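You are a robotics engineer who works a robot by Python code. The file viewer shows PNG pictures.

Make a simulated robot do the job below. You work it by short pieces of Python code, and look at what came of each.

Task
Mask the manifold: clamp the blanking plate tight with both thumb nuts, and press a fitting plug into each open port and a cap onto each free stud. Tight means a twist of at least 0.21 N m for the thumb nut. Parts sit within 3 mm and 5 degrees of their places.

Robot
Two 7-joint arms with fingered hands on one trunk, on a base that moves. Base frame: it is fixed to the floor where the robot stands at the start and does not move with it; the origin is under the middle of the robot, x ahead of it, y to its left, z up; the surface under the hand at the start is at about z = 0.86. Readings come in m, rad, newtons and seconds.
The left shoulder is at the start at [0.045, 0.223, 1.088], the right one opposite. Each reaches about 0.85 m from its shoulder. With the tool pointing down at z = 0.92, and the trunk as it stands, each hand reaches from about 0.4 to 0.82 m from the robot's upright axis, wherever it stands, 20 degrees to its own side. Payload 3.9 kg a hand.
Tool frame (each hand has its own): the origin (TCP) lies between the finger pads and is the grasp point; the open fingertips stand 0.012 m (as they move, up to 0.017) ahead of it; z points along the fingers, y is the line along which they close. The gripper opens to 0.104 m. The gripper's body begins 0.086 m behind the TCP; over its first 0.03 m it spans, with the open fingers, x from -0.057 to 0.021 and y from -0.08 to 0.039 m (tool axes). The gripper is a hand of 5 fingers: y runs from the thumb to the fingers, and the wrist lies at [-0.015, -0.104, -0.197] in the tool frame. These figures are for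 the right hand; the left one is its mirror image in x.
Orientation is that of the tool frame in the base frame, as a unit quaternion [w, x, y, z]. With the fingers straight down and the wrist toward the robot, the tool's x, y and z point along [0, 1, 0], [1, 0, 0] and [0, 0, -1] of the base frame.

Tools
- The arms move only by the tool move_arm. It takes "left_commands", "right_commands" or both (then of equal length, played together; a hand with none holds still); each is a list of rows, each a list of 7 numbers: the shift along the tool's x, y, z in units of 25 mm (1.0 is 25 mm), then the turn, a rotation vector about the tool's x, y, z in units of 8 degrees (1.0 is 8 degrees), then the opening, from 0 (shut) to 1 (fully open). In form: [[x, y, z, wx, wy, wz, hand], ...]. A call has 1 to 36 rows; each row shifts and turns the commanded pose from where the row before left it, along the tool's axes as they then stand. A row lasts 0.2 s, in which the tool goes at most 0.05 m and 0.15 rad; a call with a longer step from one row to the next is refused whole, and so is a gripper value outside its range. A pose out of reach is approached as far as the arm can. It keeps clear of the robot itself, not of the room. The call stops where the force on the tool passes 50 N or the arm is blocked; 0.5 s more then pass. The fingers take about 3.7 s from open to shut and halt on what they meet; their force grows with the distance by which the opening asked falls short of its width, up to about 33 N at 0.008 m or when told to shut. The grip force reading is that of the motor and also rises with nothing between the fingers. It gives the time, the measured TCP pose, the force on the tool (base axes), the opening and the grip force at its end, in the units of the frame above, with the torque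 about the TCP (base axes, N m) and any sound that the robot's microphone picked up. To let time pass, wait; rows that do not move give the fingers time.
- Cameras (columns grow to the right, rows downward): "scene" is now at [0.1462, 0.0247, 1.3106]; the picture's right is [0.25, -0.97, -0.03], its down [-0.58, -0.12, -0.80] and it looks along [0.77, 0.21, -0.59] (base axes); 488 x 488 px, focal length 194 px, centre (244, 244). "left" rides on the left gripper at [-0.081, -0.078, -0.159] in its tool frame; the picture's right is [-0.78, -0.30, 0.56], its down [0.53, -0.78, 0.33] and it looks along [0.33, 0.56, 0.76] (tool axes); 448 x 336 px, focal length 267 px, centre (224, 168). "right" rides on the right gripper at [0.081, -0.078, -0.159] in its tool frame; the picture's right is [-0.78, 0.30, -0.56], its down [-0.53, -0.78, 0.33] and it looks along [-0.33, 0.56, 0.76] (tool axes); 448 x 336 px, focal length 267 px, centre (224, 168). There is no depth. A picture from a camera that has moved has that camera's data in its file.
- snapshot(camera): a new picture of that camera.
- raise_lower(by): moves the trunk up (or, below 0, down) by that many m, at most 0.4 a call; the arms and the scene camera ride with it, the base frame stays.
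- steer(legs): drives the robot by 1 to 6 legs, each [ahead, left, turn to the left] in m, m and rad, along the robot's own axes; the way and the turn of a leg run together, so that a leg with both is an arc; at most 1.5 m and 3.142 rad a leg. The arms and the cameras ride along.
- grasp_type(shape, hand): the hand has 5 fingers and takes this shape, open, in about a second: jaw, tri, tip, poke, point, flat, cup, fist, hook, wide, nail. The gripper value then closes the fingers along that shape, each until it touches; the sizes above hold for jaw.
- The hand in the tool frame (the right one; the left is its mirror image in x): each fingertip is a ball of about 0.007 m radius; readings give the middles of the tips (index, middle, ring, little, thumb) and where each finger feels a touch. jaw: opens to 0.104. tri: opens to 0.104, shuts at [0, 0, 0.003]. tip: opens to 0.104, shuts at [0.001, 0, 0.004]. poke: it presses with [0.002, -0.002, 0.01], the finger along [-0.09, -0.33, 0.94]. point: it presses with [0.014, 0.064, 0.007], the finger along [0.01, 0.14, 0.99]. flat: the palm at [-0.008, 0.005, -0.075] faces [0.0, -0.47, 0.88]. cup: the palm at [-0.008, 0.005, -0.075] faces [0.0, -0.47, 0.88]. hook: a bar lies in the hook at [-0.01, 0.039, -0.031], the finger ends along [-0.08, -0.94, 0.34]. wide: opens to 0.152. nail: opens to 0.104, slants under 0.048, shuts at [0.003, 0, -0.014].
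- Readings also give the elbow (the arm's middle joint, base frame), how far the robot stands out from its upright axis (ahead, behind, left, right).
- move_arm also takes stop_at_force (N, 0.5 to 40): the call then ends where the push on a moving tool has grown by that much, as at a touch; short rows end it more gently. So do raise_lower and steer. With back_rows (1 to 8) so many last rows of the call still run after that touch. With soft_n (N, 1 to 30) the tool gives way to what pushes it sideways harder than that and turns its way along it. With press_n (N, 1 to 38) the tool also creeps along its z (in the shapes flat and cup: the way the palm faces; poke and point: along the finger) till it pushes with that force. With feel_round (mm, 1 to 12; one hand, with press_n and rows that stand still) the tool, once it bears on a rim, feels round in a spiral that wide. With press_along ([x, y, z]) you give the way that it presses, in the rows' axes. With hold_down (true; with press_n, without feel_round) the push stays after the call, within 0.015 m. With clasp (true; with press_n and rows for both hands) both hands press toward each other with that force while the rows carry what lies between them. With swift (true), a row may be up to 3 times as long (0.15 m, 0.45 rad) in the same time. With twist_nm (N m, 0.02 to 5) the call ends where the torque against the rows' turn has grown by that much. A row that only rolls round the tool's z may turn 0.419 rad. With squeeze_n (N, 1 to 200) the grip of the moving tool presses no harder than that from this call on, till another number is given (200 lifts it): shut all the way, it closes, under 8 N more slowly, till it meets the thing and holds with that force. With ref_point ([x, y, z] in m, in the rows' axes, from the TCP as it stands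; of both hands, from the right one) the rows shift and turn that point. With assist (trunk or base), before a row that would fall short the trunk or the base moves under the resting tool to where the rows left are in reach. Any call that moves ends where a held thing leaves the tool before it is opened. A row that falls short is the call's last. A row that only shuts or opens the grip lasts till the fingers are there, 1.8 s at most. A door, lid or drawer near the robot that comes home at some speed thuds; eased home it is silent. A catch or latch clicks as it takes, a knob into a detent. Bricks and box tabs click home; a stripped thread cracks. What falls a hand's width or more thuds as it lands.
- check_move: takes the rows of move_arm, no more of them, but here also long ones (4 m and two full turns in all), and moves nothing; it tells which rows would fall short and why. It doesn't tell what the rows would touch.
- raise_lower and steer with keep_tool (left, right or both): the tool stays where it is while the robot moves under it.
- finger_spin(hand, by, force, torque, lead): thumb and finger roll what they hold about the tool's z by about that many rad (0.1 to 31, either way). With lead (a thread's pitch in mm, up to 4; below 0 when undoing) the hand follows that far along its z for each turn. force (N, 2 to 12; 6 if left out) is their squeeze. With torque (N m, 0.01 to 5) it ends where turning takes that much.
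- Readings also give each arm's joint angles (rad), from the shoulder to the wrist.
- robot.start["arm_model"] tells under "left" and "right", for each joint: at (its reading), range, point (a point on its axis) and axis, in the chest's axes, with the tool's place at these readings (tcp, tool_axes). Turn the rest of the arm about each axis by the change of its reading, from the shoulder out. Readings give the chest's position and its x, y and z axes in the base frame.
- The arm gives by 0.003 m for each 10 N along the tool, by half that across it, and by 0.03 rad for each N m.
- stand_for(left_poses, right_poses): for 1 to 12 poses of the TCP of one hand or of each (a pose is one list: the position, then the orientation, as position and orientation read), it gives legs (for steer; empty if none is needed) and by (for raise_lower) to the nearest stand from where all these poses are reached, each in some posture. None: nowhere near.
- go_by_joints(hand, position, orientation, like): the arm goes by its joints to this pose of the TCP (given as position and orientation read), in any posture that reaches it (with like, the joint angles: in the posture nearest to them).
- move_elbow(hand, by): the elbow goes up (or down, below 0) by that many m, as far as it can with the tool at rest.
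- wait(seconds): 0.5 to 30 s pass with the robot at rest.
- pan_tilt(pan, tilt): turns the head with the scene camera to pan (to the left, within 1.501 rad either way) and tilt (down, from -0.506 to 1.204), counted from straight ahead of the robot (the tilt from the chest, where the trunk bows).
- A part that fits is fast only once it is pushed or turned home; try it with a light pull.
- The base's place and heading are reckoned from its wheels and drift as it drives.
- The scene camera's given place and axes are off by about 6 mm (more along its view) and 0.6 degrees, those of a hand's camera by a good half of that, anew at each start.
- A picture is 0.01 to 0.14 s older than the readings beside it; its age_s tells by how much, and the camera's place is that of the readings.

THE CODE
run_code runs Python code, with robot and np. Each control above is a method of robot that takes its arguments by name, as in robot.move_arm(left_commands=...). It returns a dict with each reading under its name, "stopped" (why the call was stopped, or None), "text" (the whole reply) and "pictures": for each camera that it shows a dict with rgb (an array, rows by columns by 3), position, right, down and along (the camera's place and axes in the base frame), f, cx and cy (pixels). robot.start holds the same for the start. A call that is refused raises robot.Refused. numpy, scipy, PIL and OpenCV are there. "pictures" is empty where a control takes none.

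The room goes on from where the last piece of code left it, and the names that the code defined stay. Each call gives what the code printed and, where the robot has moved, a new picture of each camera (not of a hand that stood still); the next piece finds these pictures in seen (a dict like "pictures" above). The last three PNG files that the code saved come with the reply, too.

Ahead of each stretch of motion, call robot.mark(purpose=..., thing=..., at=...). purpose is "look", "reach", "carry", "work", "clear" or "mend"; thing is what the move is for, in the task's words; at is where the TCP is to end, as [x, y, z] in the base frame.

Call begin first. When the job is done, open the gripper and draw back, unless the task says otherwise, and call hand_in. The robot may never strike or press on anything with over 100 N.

Request:
begin()

```text
The code runs in /workdir/runs/start0.
time_s: 0.0
left_position: [0.3994, 0.2629, 1.1347]
left_orientation: [0.0, 0.707, 0.707, -0.001]
left_force: [-0.5, 0.1, 0.5]
left_ft_torque: [-0.05, 0.01, -0.02]
left_gripper_width: 0.1038
left_finger_force: 0.1
left_shape: jaw
left_fingertips: [[-0.0062, 0.0581, 0.0029], [0.0109, 0.0585, 0.0038], [0.028, 0.0605, 0.0004], [0.0431, 0.0573, -0.0191], [0.0001, -0.0594, 0.0017]]
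left_joint angles: [0.141, 2.278, 0.529, 2.084, 1.984, -1.127, 0.817]
left_elbow: [0.0529, 0.461, 1.3088]
right_position: [0.5336, -0.1128, 1.231]
right_orientation: [0.0, 0.707, 0.707, 0.0]
right_force: [-0.5, -1.3, 0.4]
right_ft_torque: [0.0, 0.05, 0.02]
right_gripper_width: 0.1038
right_finger_force: 0.0
right_shape: jaw
right_fingertips: [[0.0062, 0.058, 0.003], [-0.0108, 0.0592, 0.0042], [-0.0277, 0.0595, -0.0002], [-0.0433, 0.0573, -0.0184], [0.0003, -0.0593, 0.0023]]
right_joint angles: [2.285, 0.44, -1.342, 1.328, -1.667, 1.758, -2.267]
right_elbow: [0.2941, -0.3453, 1.2615]
trunk travel left (down, up): [-0.208, 0.183]
robot x, y, heading: [-0.0008, -0.0028, 0.003]
stands out: [0.608, 0.412, 0.547, 0.419]
chest position: [0.0063, 0.0005, 1.0921]
chest axes: [[0.9926, -0.0001, -0.1214], [0.0, 1.0, -0.0008], [0.1214, 0.0008, 0.9926]]
head pan, tilt: [0.25, 0.518]
at 0 s; pictures: scene, right, left
```

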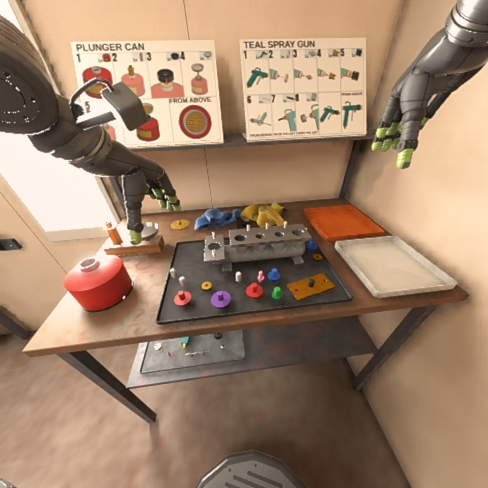

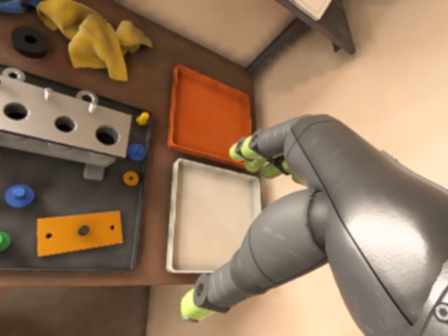

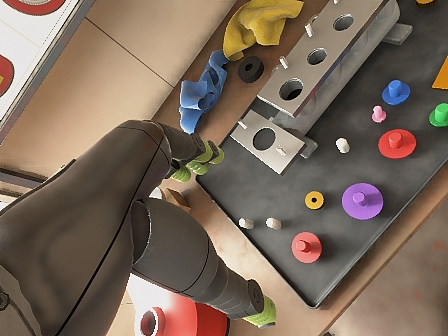

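```python
from PIL import Image
import cv2, os, pickle
print(robot.start.keys())
P0=robot.start['pictures']
for k,v in P0.items():
    print(k,{a:(b if a!='rgb' else b.shape) for a,b in v.items()})
def up(p,name,box=None,s=3):
    im=Image.fromarray(p['rgb'])
    if box: im=im.crop(box)
    im=im.resize((int(im.width*s),int(im.height*s)),Image.BICUBIC)
    im.save(name)
up(P0['scene'],'a.png',(140,190,380,340),5)
up(P0['left'],'b.png',(180,0,448,336),4)
up(P0['right'],'c.png',(0,0,224,336),4)
print(robot.start['arm_model'])
print([m for m in dir(robot) if not m.startswith('_')])
```

```text
dict_keys(['stopped', 'text', 'time_s', 'left_position', 'left_orientation', 'left_force', 'left_ft_torque', 'left_gripper_width', 'left_finger_force', 'left_shape', 'left_fingertips', 'left_joint angles', 'left_elbow', 'right_position', 'right_orientation', 'right_force', 'right_ft_torque', 'right_gripper_width', 'right_finger_force', 'right_shape', 'right_fingertips', 'right_joint angles', 'right_elbow', 'trunk travel left (down, up)', 'robot x, y, heading', 'stands out', 'chest position', 'chest axes', 'head pan, tilt', 'pictures', 'arm_model'])
scene {'position': array([0.1462, 0.0247, 1.3106]), 'right': array([ 0.246 , -0.9688, -0.0293]), 'down': array([-0.5823, -0.1235, -0.8036]), 'along': array([ 0.7749,  0.2148, -0.5945]), 'f': 194.3, 'cx': 244.0, 'cy': 244.0, 'age_s': 0.016, 'rgb': (488, 488, 3)}
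right {'position': array([ 0.4546, -0.0327,  1.3908]), 'right': array([ 0.2981, -0.7767,  0.5549]), 'down': array([-0.7776, -0.5348, -0.3307]), 'along': array([ 0.5536, -0.3329, -0.7634]), 'f': 267.1, 'cx': 224.0, 'cy': 168.0, 'age_s': 0.036, 'rgb': (336, 448, 3)}
left {'position': array([0.3218, 0.1805, 1.2935]), 'right': array([-0.2961, -0.7775, -0.5548]), 'down': array([-0.7774,  0.5336, -0.3329]), 'along': array([ 0.5549,  0.3327, -0.7625]), 'f': 267.1, 'cx': 224.0, 'cy': 168.0, 'age_s': 0.026, 'rgb': (336, 448, 3)}
{'left': {'at': [0.1419, 2.27853, 0.52831, 2.08392, 1.98514, -1.12818, 0.81664], 'range': [[-1.15192, 2.96706], [-0.40143, 2.56563], [-2.56563, 2.56563], [0.03491, 2.51327], [-2.86234, 2.86234], [-2.00713, 2.00713], [-3.00197, 3.00197]], 'point': [[0.0389, 0.1527, 0.0006], [0.0389, 0.2222, 0.0007], [0.0298, 0.2968, 0.064], [0.0246, 0.4644, 0.2217], [0.1027, 0.4107, 0.2496], [0.2554, 0.2753, 0.2744], [0.2936, 0.2753, 0.2349]], 'axis': [[0.0001, -1.0, -0.0008], [0.9898, 0.0, 0.1423], [0.0926, -0.7594, -0.644], [0.5923, 0.5619, -0.5774], [-0.7427, 0.6586, -0.1209], [-0.5243, -0.6844, -0.5066], [-0.6944, -0.0006, 0.7196]], 'slides': [False, False, False, False, False, False, False], 'tcp': [0.3831, 0.2604, 0.0913], 'tool_axes': [[-0.0001, 1.0, 0.0007], [0.9926, 0.0, 0.1215], [0.1215, 0.0008, -0.9926]]}, 'right': {'at': [2.28464, 0.44052, -1.34286, 1.3282, -1.66731, 1.75807, -2.26806], 'range': [[-1.15192, 2.96706], [-0.40143, 2.56563], [-2.56563, 2.56563], [0.03491, 2.51327], [-2.86234, 2.86234], [-2.00713, 2.00713], [-3.00197, 3.00197]], 'point': [[0.0389, -0.1544, 0.0004], [0.0389, -0.2239, 0.0004], [0.1061, -0.2658, 0.0586], [0.2661, -0.3461, 0.2033], [0.31, -0.2858, 0.2681], [0.3768, -0.131, 0.3859], [0.4149, -0.131, 0.3463]], 'axis': [[0.0001, -1.0, -0.0008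], [0.6554, 0.0006, -0.7553], [0.6832, -0.4268, 0.5925], [-0.7112, -0.205, 0.6725], [0.3248, 0.7525, 0.5729], [-0.5521, 0.6427, -0.5312], [0.694, 0.0011, -0.72]], 'slides': [False, False, False, False, False, False, False], 'tcp': [0.5043, -0.1158, 0.2028], 'tool_axes': [[-0.0002, 1.0, 0.0013], [0.9927, 0.0001, 0.1209], [0.1209, 0.0013, -0.9927]]}}
['Refused', 'start']
at 0 s; pictures: a.png, b.png, c.png
```

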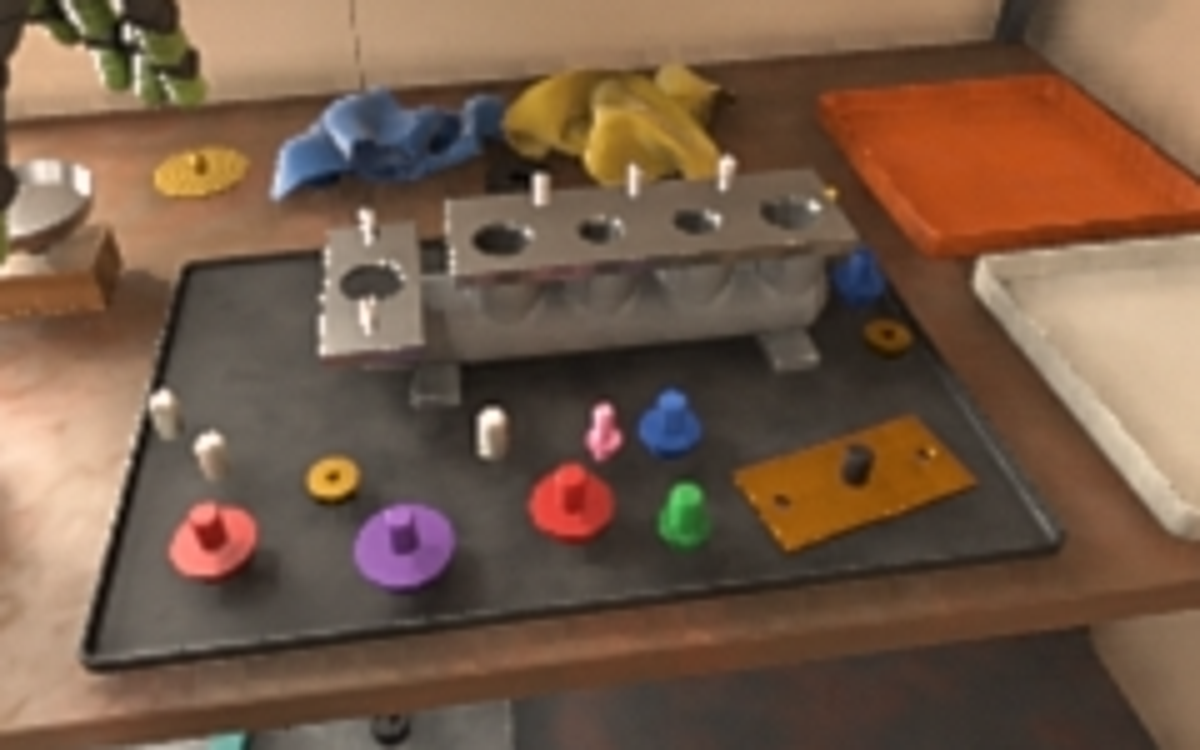

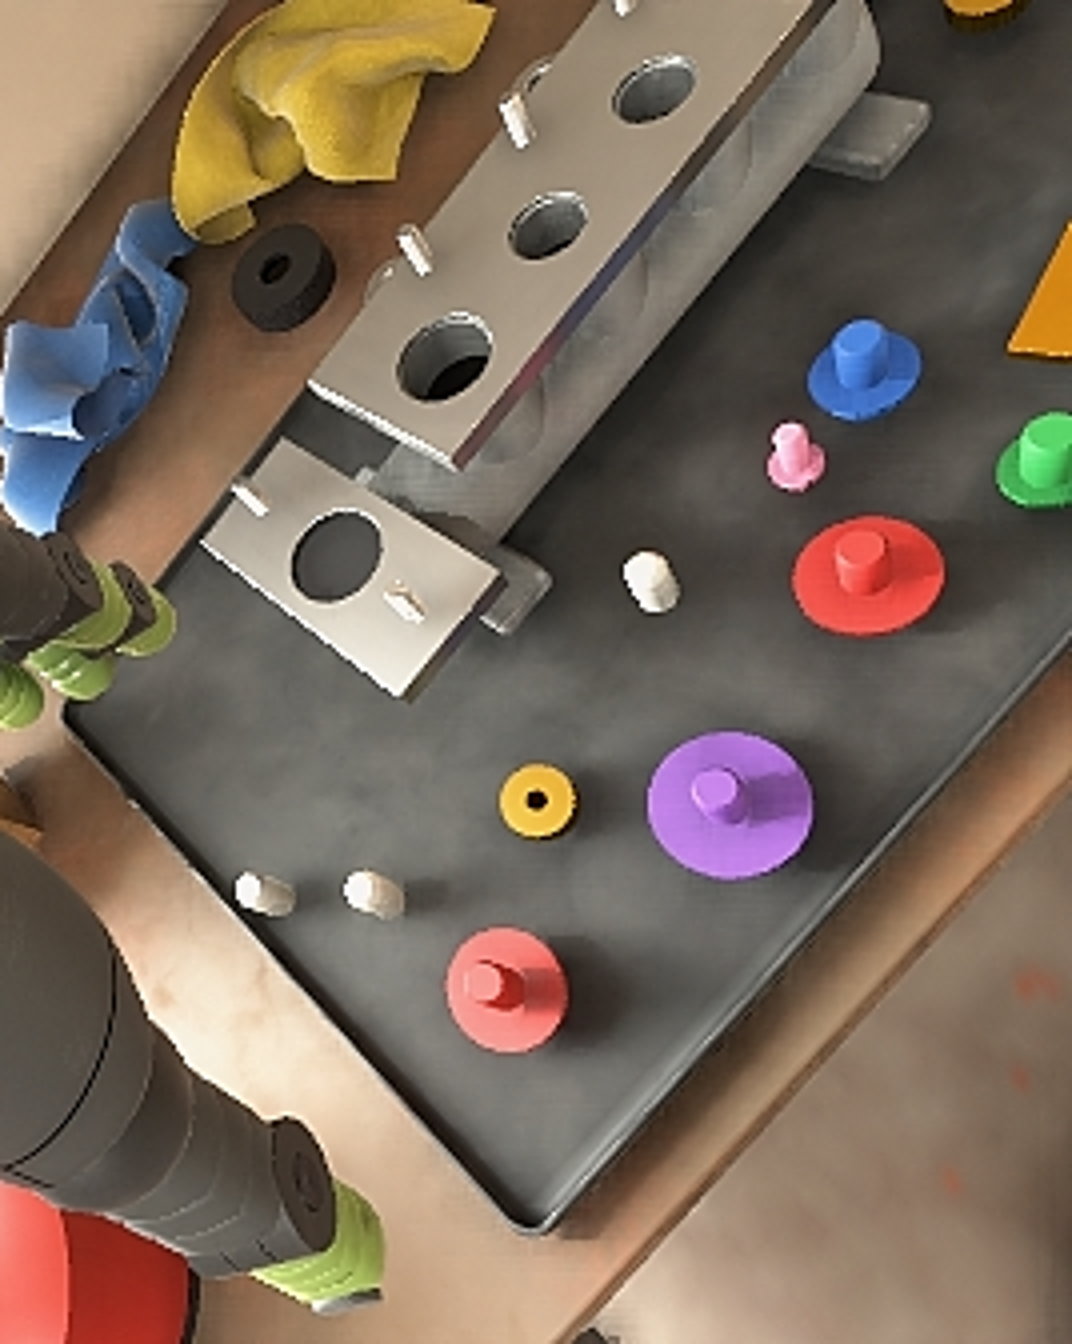

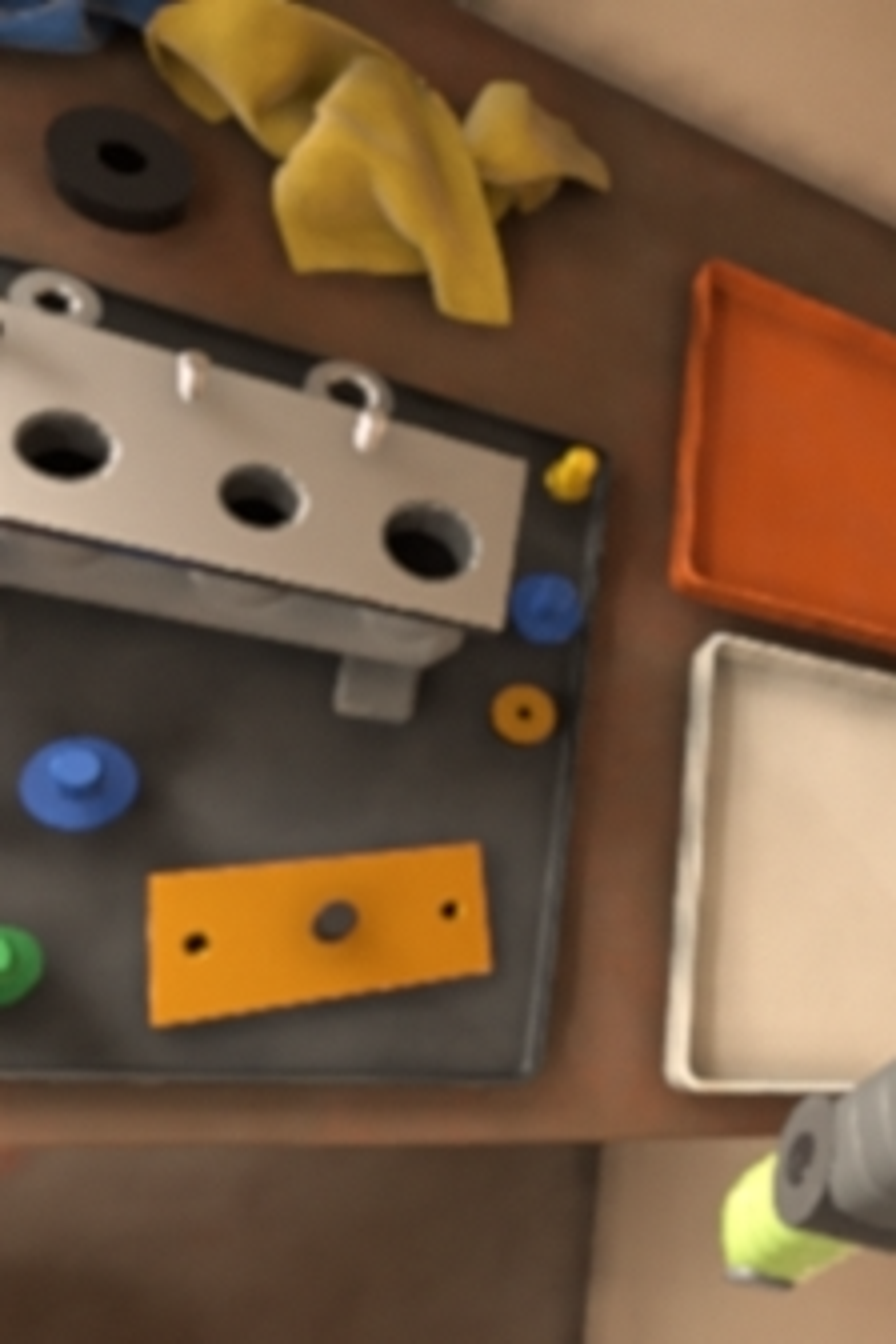

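```python
from scipy.spatial.transform import Rotation as Rot
from scipy.optimize import least_squares
np.set_printoptions(precision=4,suppress=True,linewidth=160)
def ray(p,u,v):
    d=np.array(p['along'])+np.array(p['right'])*(u-p['cx'])/p['f']+np.array(p['down'])*(v-p['cy'])/p['f']
    return np.array(p['position']),d/np.linalg.norm(d)
def onz(p,u,v,z):
    o,d=ray(p,u,v); return o+d*(z-o[2])/d[2]
def proj(p,X):
    d=np.array(X)-np.array(p['position'])
    z=d@np.array(p['along'])
    return np.stack([p['cx']+p['f']*(d@np.array(p['right']))/z,p['cy']+p['f']*(d@np.array(p['down']))/z],-1)
def tri(obs):
    A=np.zeros((3,3));b=np.zeros(3)
    for p,u,v in obs:
        o,d=ray(p,u,v);M=np.eye(3)-np.outer(d,d);A+=M;b+=M@o
    X=np.linalg.solve(A,b)
    return X,[np.round(proj(p,X)-[u,v],2) for p,u,v in obs]
S=lambda x,y:(P0['scene'],140+x/5,190+y/5)
L=lambda x,y:(P0['left'],180+x/4,y/4)
Rr=lambda x,y:(P0['right'],x/4,y/4)
pts={
'port1':[S(503,239),L(445,358)],
'port2':[S(601,230),L(548,226),Rr(66,445)],
'port3':[S(697,221),L(655,89),Rr(263,496)],
'port4':[S(791,212),Rr(431,541)],
'bigport':[S(372,282),L(337,556)],
'nut1':[S(333,476),L(537,800)],
'nut2':[S(888,335),Rr(524,713)],
'blue top':[S(673,397),L(858,339),Rr(75,765)],
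'red top':[S(571,473),L(861,548)],
'salmon top':[S(205,512),L(484,982)],
'purple top':[S(400,514),L(715,789)],
'plate h1':[S(782,499),Rr(196,943)],
'plate h2':[S(926,454),Rr(450,910)],
'plate c1':[S(735,474),Rr(148,875),L(1008,350)],
'plate c2':[S(914,416),Rr(480,843)],
'plate c3':[S(976,481),Rr(492,970)],
'plate c4':[S(789,549),Rr(153,1027)],
'top c1':[S(447,201),L(309,380)],
'top c2':[S(451,277),L(457,461)],
'top c3':[S(858,241),Rr(503,630)],
'top c4':[S(812,169),Rr(528,461)],
'pad c1':[S(327,229),L(284,437)],
'pad c1b':[S(327,229),L(202,541)],
'pad c2':[S(416,223),L(284,437)],
'pad c3':[S(423,345),L(501,571)],
'pad c4':[S(320,354),L(400,696)],
'tray c':[S(85,660),L(535,1230)],
'tray c2':[S(1060,545),Rr(535,1075)],
}
for k,o in pts.items(): print(k,*tri(o))
print(robot.start['text'])
```

```text
port1 [0.6134 0.1688 0.969 ] [array([-1.38,  1.2 ]), array([ 0.48, -3.82])]
port2 [0.6385 0.1122 0.9665] [array([-1.28,  1.25]), array([ 0.43, -3.91]), array([0.09, 0.  ])]
port3 [0.6615 0.0551 0.9662] [array([-1.23,  1.2 ]), array([ 0.55, -3.85]), array([0.27, 0.03])]
port4 [ 0.6783 -0.0033  0.9748] [array([-0.37, -0.12]), array([0.55, 0.51])]
bigport [0.577  0.2432 0.9522] [array([-1.57,  0.93]), array([ 0.82, -3.41])]
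nut1 [0.4682 0.2301 0.9015] [array([-1.6 ,  0.73]), array([ 1.06, -2.97])]
nut2 [ 0.6695 -0.0759  0.8946] [array([-0.24, -0.06]), array([0.28, 0.23])]
blue top [0.5547 0.0529 0.9144] [array([-1.09,  1.41]), array([ 0.45, -4.13]), array([-0.58, -0.06])]
red top [0.4829 0.0982 0.9196] [array([-1.38,  1.03]), array([ 0.92, -3.4 ])]
salmon top [0.4123 0.2717 0.9269] [array([-1.83,  0.57]), array([ 1.35, -3.08])]
purple top [0.4352 0.1765 0.9227] [array([-1.75,  0.93]), array([ 1.19, -3.56])]
plate h1 [ 0.5214 -0.0158  0.8885] [array([0.05, 0.02]), array([-0.1 , -0.09])]
plate h2 [ 0.5752 -0.0938  0.8864] [array([-0.32, -0.08]), array([0.37, 0.28])]
plate c1 [0.5371 0.0131 0.8799] [array([-1.1 ,  1.07]), array([-0.08,  0.25]), array([ 0.41, -3.34])]
plate c2 [ 0.6082 -0.0902  0.8839] [array([-0.2 , -0.05]), array([0.23, 0.17])]
plate c3 [ 0.561  -0.1211  0.8855] [array([0.35, 0.07]), array([-0.42, -0.33])]
plate c4 [ 0.4898 -0.0207  0.8868] [array([0.05, 0.02]), array([-0.09, -0.09])]
top c1 [0.6485 0.2165 0.9685] [array([-1.4 ,  1.14]), array([ 0.42, -3.67])]
top c2 [0.5653 0.1861 0.9737] [array([-1.27,  0.95]), array([ 0.57, -3.23])]
top c3 [ 0.6649 -0.0448  0.9676] [array([-0.19, -0.05]), array([0.25, 0.22])]
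top c4 [ 0.7387 -0.0152  0.9723] [array([-0.45, -0.14]), array([0.63, 0.64])]
pad c1 [0.5554 0.2362 1.024 ] [array([ 3.67, -4.23]), array([ 0.99, 11.77])]
pad c1b [0.6223 0.2917 0.9549] [array([-1.35,  0.77]), array([ 0.66, -2.85])]
pad c2 [0.6508 0.2407 0.947 ] [array([-1.34,  0.98]), array([ 0.49, -3.22])]
pad c3 [0.532  0.1946 0.9488] [array([-1.46,  0.93]), array([ 0.82, -3.32])]
pad c4 [0.5075 0.2466 0.954 ] [array([-1.64,  0.78]), array([ 1.05, -3.25])]
tray c [0.3412 0.3011 0.898 ] [array([-1.55,  0.39]), array([ 1.12, -2.4 ])]
tray c2 [ 0.5307 -0.1611  0.8789] [array([0.45, 0.09]), array([-0.48, -0.38])]
time_s: 0.0
left_position: [0.3994, 0.2629, 1.1347]
left_orientation: [0.0, 0.707, 0.707, -0.001]
left_force: [-0.5, 0.1, 0.5]
left_ft_torque: [-0.05, 0.01, -0.02]
left_gripper_width: 0.1038
left_finger_force: 0.1
left_shape: jaw
left_fingertips: [[-0.0062, 0.0581, 0.0029], [0.0109, 0.0585, 0.0038], [0.028, 0.0605, 0.0004], [0.0431, 0.0573, -0.0191], [0.0001, -0.0594, 0.0017]]
left_joint angles: [0.141, 2.278, 0.529, 2.084, 1.984, -1.127, 0.817]
left_elbow: [0.0529, 0.461, 1.3088]
right_position: [0.5336, -0.1128, 1.231]
right_orientation: [0.0, 0.707, 0.707, 0.0]
right_force: [-0.5, -1.3, 0.4]
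right_ft_torque: [0.0, 0.05, 0.02]
right_gripper_width: 0.1038
right_finger_force: 0.0
right_shape: jaw
right_fingertips: [[0.0062, 0.058, 0.003], [-0.0108, 0.0592, 0.0042], [-0.0277, 0.0595, -0.0002], [-0.0433, 0.0573, -0.0184], [0.0003, -0.0593, 0.0023]]
right_joint angles: [2.285, 0.44, -1.342, 1.328, -1.667, 1.758, -2.267]
right_elbow: [0.2941, -0.3453, 1.2615]
trunk travel left (down, up): [-0.208, 0.183]
robot x, y, heading: [-0.0008, -0.0028, 0.003]
stands out: [0.608, 0.412, 0.547, 0.419]
chest position: [0.0063, 0.0005, 1.0921]
chest axes: [[0.9926, -0.0001, -0.1214], [0.0, 1.0, -0.0008], [0.1214, 0.0008, 0.9926]]
head pan, tilt: [0.25, 0.518]
at 0 s; pictures: none, as the robot has not moved
```

```python
import time
def snap(cam,n=4):
    acc=None
    for i in range(n):
        r=robot.snapshot(camera=cam)
        p=r['pictures'][cam]
        acc=p['rgb'].astype(float) if acc is None else acc+p['rgb']
    q=dict(p); q['rgbf']=acc/n; q['rgb']=np.clip(acc/n+0.5,0,255).astype(np.uint8); q['cam']=cam
    q['read']={k:v for k,v in r.items() if k!='pictures'}
    return q
t=time.time()
V={}
for c in ['scene','left','right']:
    V[c+'0']=snap(c,4)
    print(c,V[c+'0']['position'],V[c+'0']['along'],np.std(V[c+'0']['rgbf']-P0[c]['rgb']))
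print(time.time()-t)
print(V['left0']['read'])
for nm,uv in {'bench FR':(468,295),'bench FL':(22,351),'bench BR':(346,198),'wall-floor1':(405,487),'wall-floor2':(358,400)}.items():
    print(nm,onz(V['scene0'],*uv,0.86 if 'bench' in nm else 0))
up(V['scene0'],'a.png',None,2.5)
up(V['left0'],'b.png',None,3)
up(V['right0'],'c.png',None,3)
```

```text
scene [0.1462 0.0247 1.3106] [ 0.7749  0.2148 -0.5945] 0.8502142658920636
left [0.3218 0.1805 1.2935] [ 0.5549  0.3327 -0.7625] 1.963820202934537
right [ 0.4546 -0.0327  1.3908] [ 0.5536 -0.3329 -0.7634] 3.0101774479062993
2.734511613845825
{'stopped': None, 'text': 'taken', 'taken': ''}
bench FR [ 0.6325 -0.4771  0.86  ]
bench FL [0.2239 0.5876 0.86  ]
bench BR [ 1.265  -0.2594  0.86  ]
wall-floor1 [ 0.3484 -0.5745  0.    ]
wall-floor2 [ 0.6172 -0.4474  0.    ]
at 0 s; pictures: a.png, b.png, c.png
```

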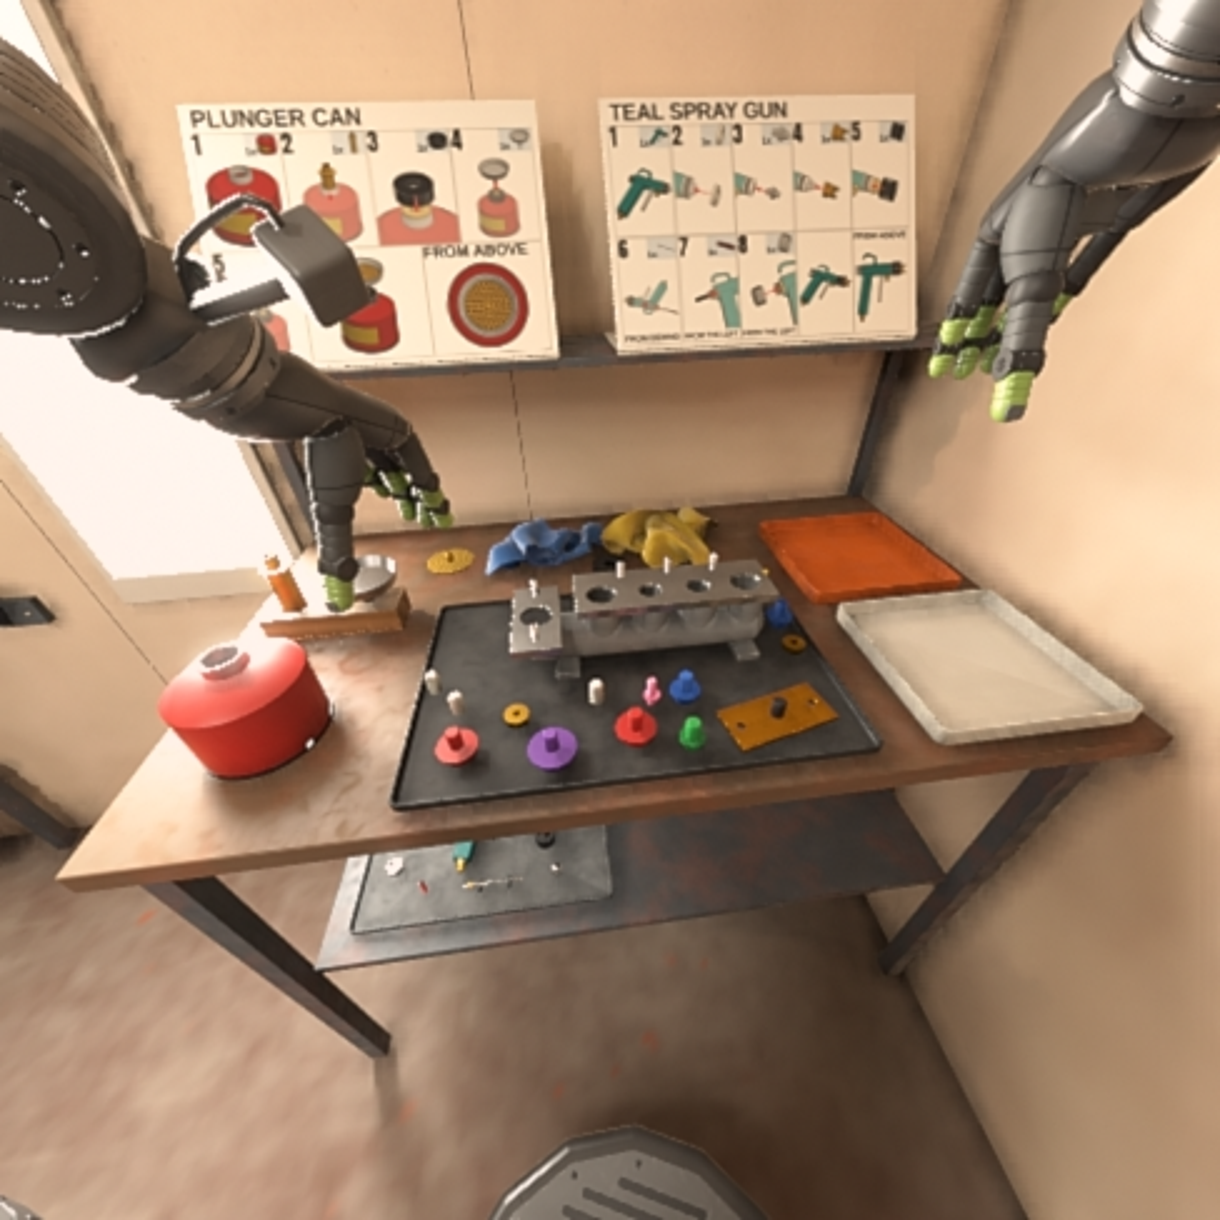

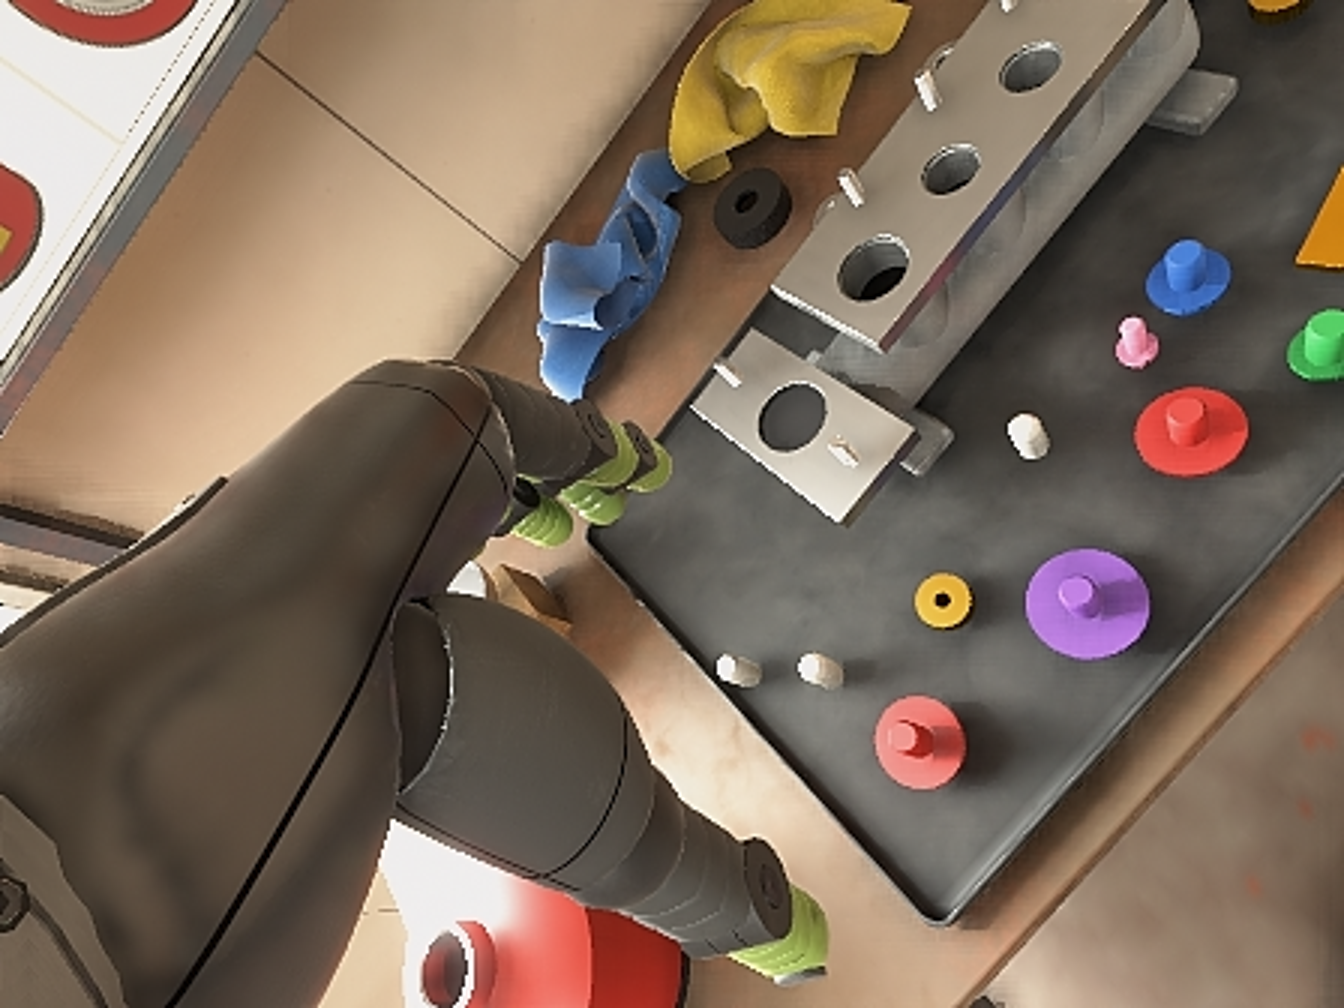

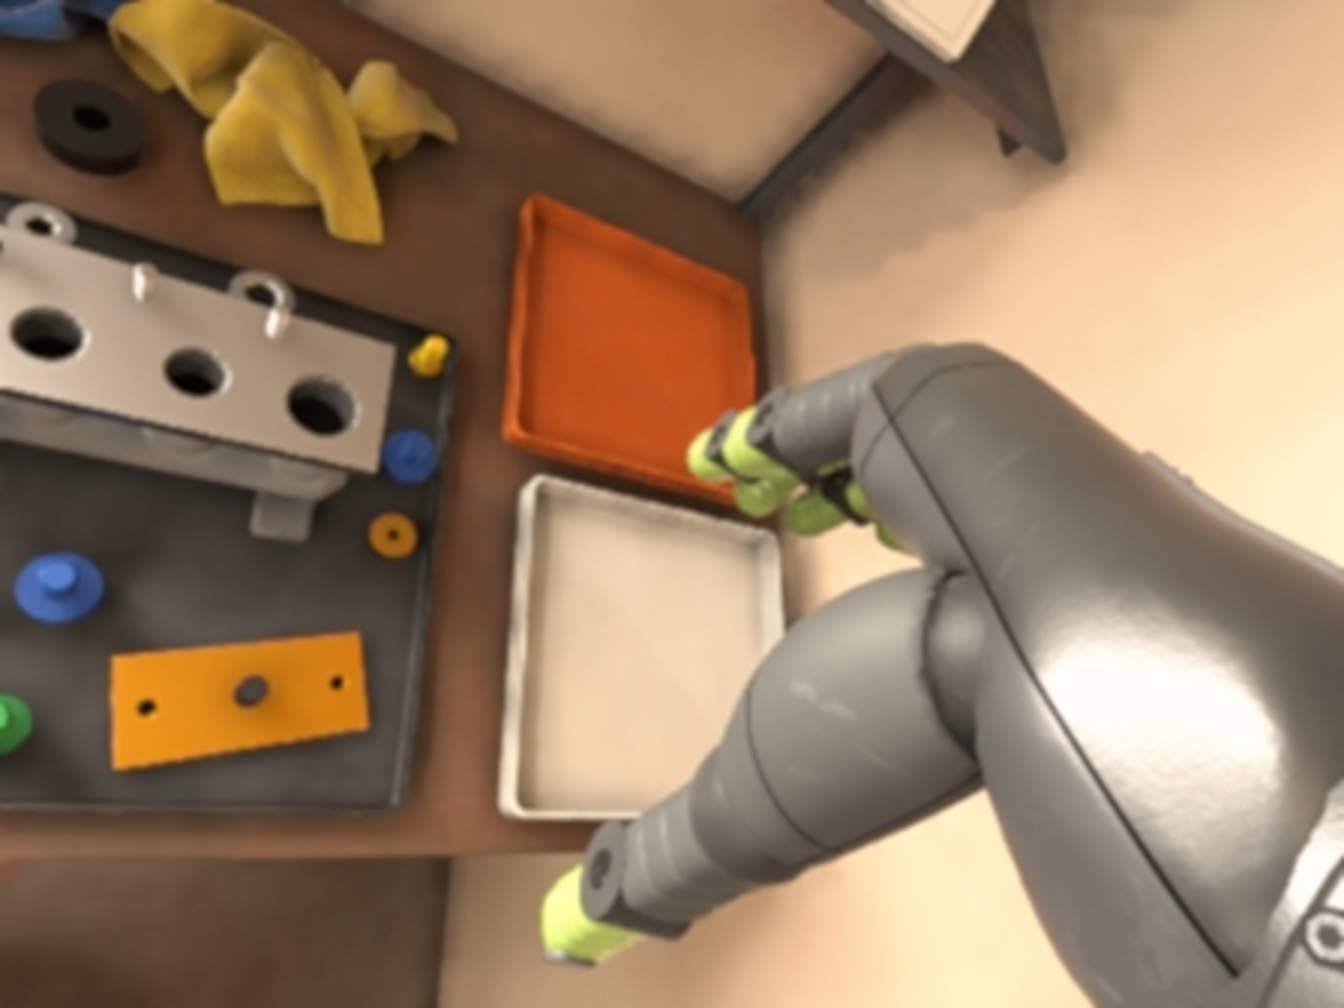

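```python
from scipy import ndimage as ndi
from PIL import ImageDraw
def samp(p,uv):
    im=p.get('rgbf',p['rgb']).astype(float)
    return np.stack([ndi.map_coordinates(im[...,c],[uv[...,1]-0.5,uv[...,0]-0.5],order=3,mode='nearest') for c in range(3)],-1)
def circ(C,r,n=72,ax=None):
    a=np.linspace(0,2*np.pi,n,endpoint=False)
    if ax is None: e1=np.array([1.,0,0]);e2=np.array([0,1.,0])
    else:
        ax=np.array(ax,float);ax/=np.linalg.norm(ax);e1=np.cross([0,1,0],ax);e1/=np.linalg.norm(e1);e2=np.cross(ax,e1)
    return np.array(C)+r*(np.cos(a)[:,None]*e1+np.sin(a)[:,None]*e2)
def edges(p,uv,nrm,w=2.5):
    s=np.arange(-w,w+0.01,0.1)
    pts=uv[:,None,:]+nrm[:,None,:]*s[None,:,None]
    I=samp(p,pts)
    g=np.linalg.norm(ndi.gaussian_filter1d(I,4,axis=1,order=1,mode='nearest'),axis=-1)*10
    k=g.argmax(1)
    ok=(k>1)&(k<len(s)-2)
    return pts[np.arange(len(k)),k],g.max(1)*ok
def fitcirc(p,u,v,z,r,w=2.5,arc=None,fixr=False,it=3):
    C=onz(p,u,v,z)
    for i in range(it):
        uv=proj(p,circ(C,r)); t=np.roll(uv,-1,0)-np.roll(uv,1,0); n=np.stack([t[:,1],-t[:,0]],1); n/=np.linalg.norm(n,axis=1)[:,None]
        e,g=edges(p,uv,n,w if i==0 else min(w,1.5))
        H,W=p['rgb'].shape[:2]
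        ok=(g>0.3*np.median(g))&(g>0)&(e[:,0]>1.5)&(e[:,0]<W-1.5)&(e[:,1]>1.5)&(e[:,1]<H-1.5)
        if arc is not None:
            c=proj(p,C); an=np.degrees(np.arctan2(uv[:,1]-c[1],uv[:,0]-c[0]))
            m=np.zeros(len(an),bool)
            for a0,a1 in arc: m|=((an-a0)%360)<=((a1-a0)%360)
            ok&=m
        Q=np.array([onz(p,*x,z) for x in e[ok]])
        f=lambda x:(np.linalg.norm(Q[:,:2]-x[:2],axis=1)-(r if fixr else x[2]))*1000
        s=least_squares(f,[C[0],C[1],r],loss='cauchy',f_scale=0.3)
        C=np.array([s.x[0],s.x[1],z]); r=r if fixr else s.x[2]
    return dict(C=C,r=r,uv=proj(p,C),e=e[ok],rms=np.median(np.abs(s.fun)))
def show(p,name,box=None,s=4,curves=(),points=(),grid=0,gain=1.0):
    H,W=p['rgb'].shape[:2]
    if box is None: box=(0,0,W,H)
    box=tuple(int(b) for b in box)
    a=p['rgb'] if gain==1 else np.clip(255*(p['rgb']/255.)**(1/gain),0,255).astype(np.uint8)
    im=Image.fromarray(a).crop(box); im=im.resize((int(im.width*s),int(im.height*s)),Image.BICUBIC)
    d=ImageDraw.Draw(im); T=lambda q:((q[0]-box[0])*s,(q[1]-box[1])*s)
    for c in curves:
        d.line([T(q) for q in list(c)+[c[0]]],fill=(0,255,255),width=1)
    for q in points:
        x,y=T(q); d.line([x-4,y,x+4,y],fill=(255,0,255)); d.line([x,y-4,x,y+4],fill=(255,0,255))
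    if grid:
        for x in range(-(-box[0]//grid)*grid,box[2],grid): d.line([T((x,box[1])),T((x,box[1]+8/s))],fill=(255,255,0)); d.text((T((x,0))[0]+2,8),str(x),fill=(255,255,0))
        for y in range(-(-box[1]//grid)*grid,box[3],grid): d.line([T((box[0],y)),T((box[0]+8/s,y))],fill=(255,255,0)); d.text((10,T((0,y))[1]),str(y),fill=(255,255,0))
    if name: im.save(name)
    return im
Lp,Rp,Sp=V['left0'],V['right0'],V['scene0']
l=lambda x,y:(180+x/4,y/4); rr=lambda x,y:(x/4,y/4); ss=lambda x,y:(140+x/5,190+y/5)
jobs={'left0':[('port1',l(445,358),.955,.018),('port2',l(548,226),.955,.015),('port3',l(655,89),.955,.015),('big',l(337,556),.935,.02),('nut1',l(537,800),.875,.015),
 ('blue1f',l(864,373),.885,.02),('red2f',l(868,575),.885,.025),('purplef',l(730,805),.885,.029),('red1f',l(507,990),.885,.022),('pinkf',l(796,464),.88,.01),('greenf',l(1045,470),.885,.016)],
 'right0':[('port2',rr(66,445),.955,.015),('port3',rr(263,496),.955,.015),('port4',rr(431,541),.955,.018),('nut2',rr(524,713),.875,.015),('blue1f',rr(79,783),.885,.02),('blue2f',rr(546,608),.885,.018),('greenf',rr(-10,966),.885,.016)],
 'scene0':[('port1',ss(503,239),.955,.018),('port2',ss(601,230),.955,.015),('port3',ss(697,221),.955,.015),('port4',ss(791,212),.955,.018),('big',ss(372,282),.935,.02),('red2f',ss(571,505),.885,.025),('purplef',ss(405,546),.885,.029),('red1f',ss(213,541),.885,.022),('blue1f',ss(670,428),.885,.02)]}
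F={}
for vn,js in jobs.items():
    cs=[]
    for nm,uv,z,r in js:
        f=fitcirc(V[vn],*uv,z,r); F[vn,nm]=f; cs.append(proj(V[vn],circ(f['C'],f['r'])))
        print(vn,nm,f['C'],'d=%.1f'%(f['r']*2000),f['uv'],'%.2f'%f['rms'])
    show(V[vn],vn+'.png',{'left0':(180,0,448,280),'right0':(0,40,180,280),'scene0':(160,210,340,320)}[vn],{'left0':4,'right0':5,'scene0':7}[vn],cs)
```

```text
left0 port1 [0.6205 0.1727 0.955 ] d=38.6 [290.8577  89.5523] 0.21
left0 port2 [0.6441 0.1139 0.955 ] d=30.3 [316.835   56.3322] 0.29
left0 port3 [0.6672 0.0559 0.955 ] d=29.9 [343.2878  22.5694] 0.35
left0 big [0.5852 0.2511 0.935 ] d=41.1 [263.8145 139.2215] 0.18
left0 nut1 [0.4746 0.2373 0.875 ] d=29.0 [314.1849 200.1066] 0.14
left0 blue1f [0.5536 0.0544 0.885 ] d=35.5 [395.7597  93.182 ] 0.16
left0 red2f [0.4845 0.0989 0.885 ] d=44.5 [396.465  143.7476] 0.14
left0 purplef [0.4367 0.1796 0.885 ] d=52.1 [361.7406 200.9068] 0.11
left0 red1f [0.4141 0.2802 0.885 ] d=44.2 [306.1597 247.2365] 0.11
left0 pinkf [0.5383 0.0905 0.88  ] d=19.2 [379.0044 116.1847] 0.17
left0 greenf [0.4853 0.0374 0.885 ] d=27.8 [442.083  117.1826] 0.26
right0 port2 [0.643  0.1169 0.955 ] d=27.6 [ 15.7932 111.162 ] 0.12
right0 port3 [0.666  0.0585 0.955 ] d=27.1 [ 65.0323 124.0169] 0.16
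right0 port4 [ 0.6885 -0.0003  0.955 ] d=35.2 [107.258  135.4108] 0.19
right0 nut2 [ 0.6779 -0.0773  0.875 ] d=30.3 [131.139 178.445] 0.10
right0 blue1f [0.5562 0.0521 0.885 ] d=36.1 [ 20.0349 195.6828] 0.12
right0 blue2f [ 0.7295 -0.0574  0.885 ] d=39.1 [136.2575 151.7438] 0.62
right0 greenf [0.4875 0.0349 0.885 ] d=28.6 [ -2.2343 241.8416] 0.09
scene0 port1 [0.639  0.1734 0.955 ] d=35.4 [240.127  237.9248] 0.55
scene0 port2 [0.6602 0.113  0.955 ] d=25.3 [259.8684 236.447 ] 0.53
scene0 port3 [0.6828 0.0545 0.955 ] d=25.5 [278.8113 234.68  ] 0.42
scene0 port4 [ 0.705  -0.0045  0.955 ] d=33.8 [297.6455 233.0335] 0.52
scene0 big [0.6027 0.2521 0.935 ] d=38.4 [213.8858 246.4693] 0.50
scene0 red2f [0.4965 0.0967 0.885 ] d=46.1 [254.3874 290.4836] 0.36
scene0 purplef [0.4488 0.1783 0.885 ] d=53.2 [220.8831 298.8031] 0.27
scene0 red1f [0.4275 0.2801 0.885 ] d=45.5 [182.7331 298.198 ] 0.33
scene0 blue1f [0.5653 0.051  0.885 ] d=36.3 [273.9893 275.5472] 0.34
at 0 s; pictures: left0.png, right0.png, scene0.png
```

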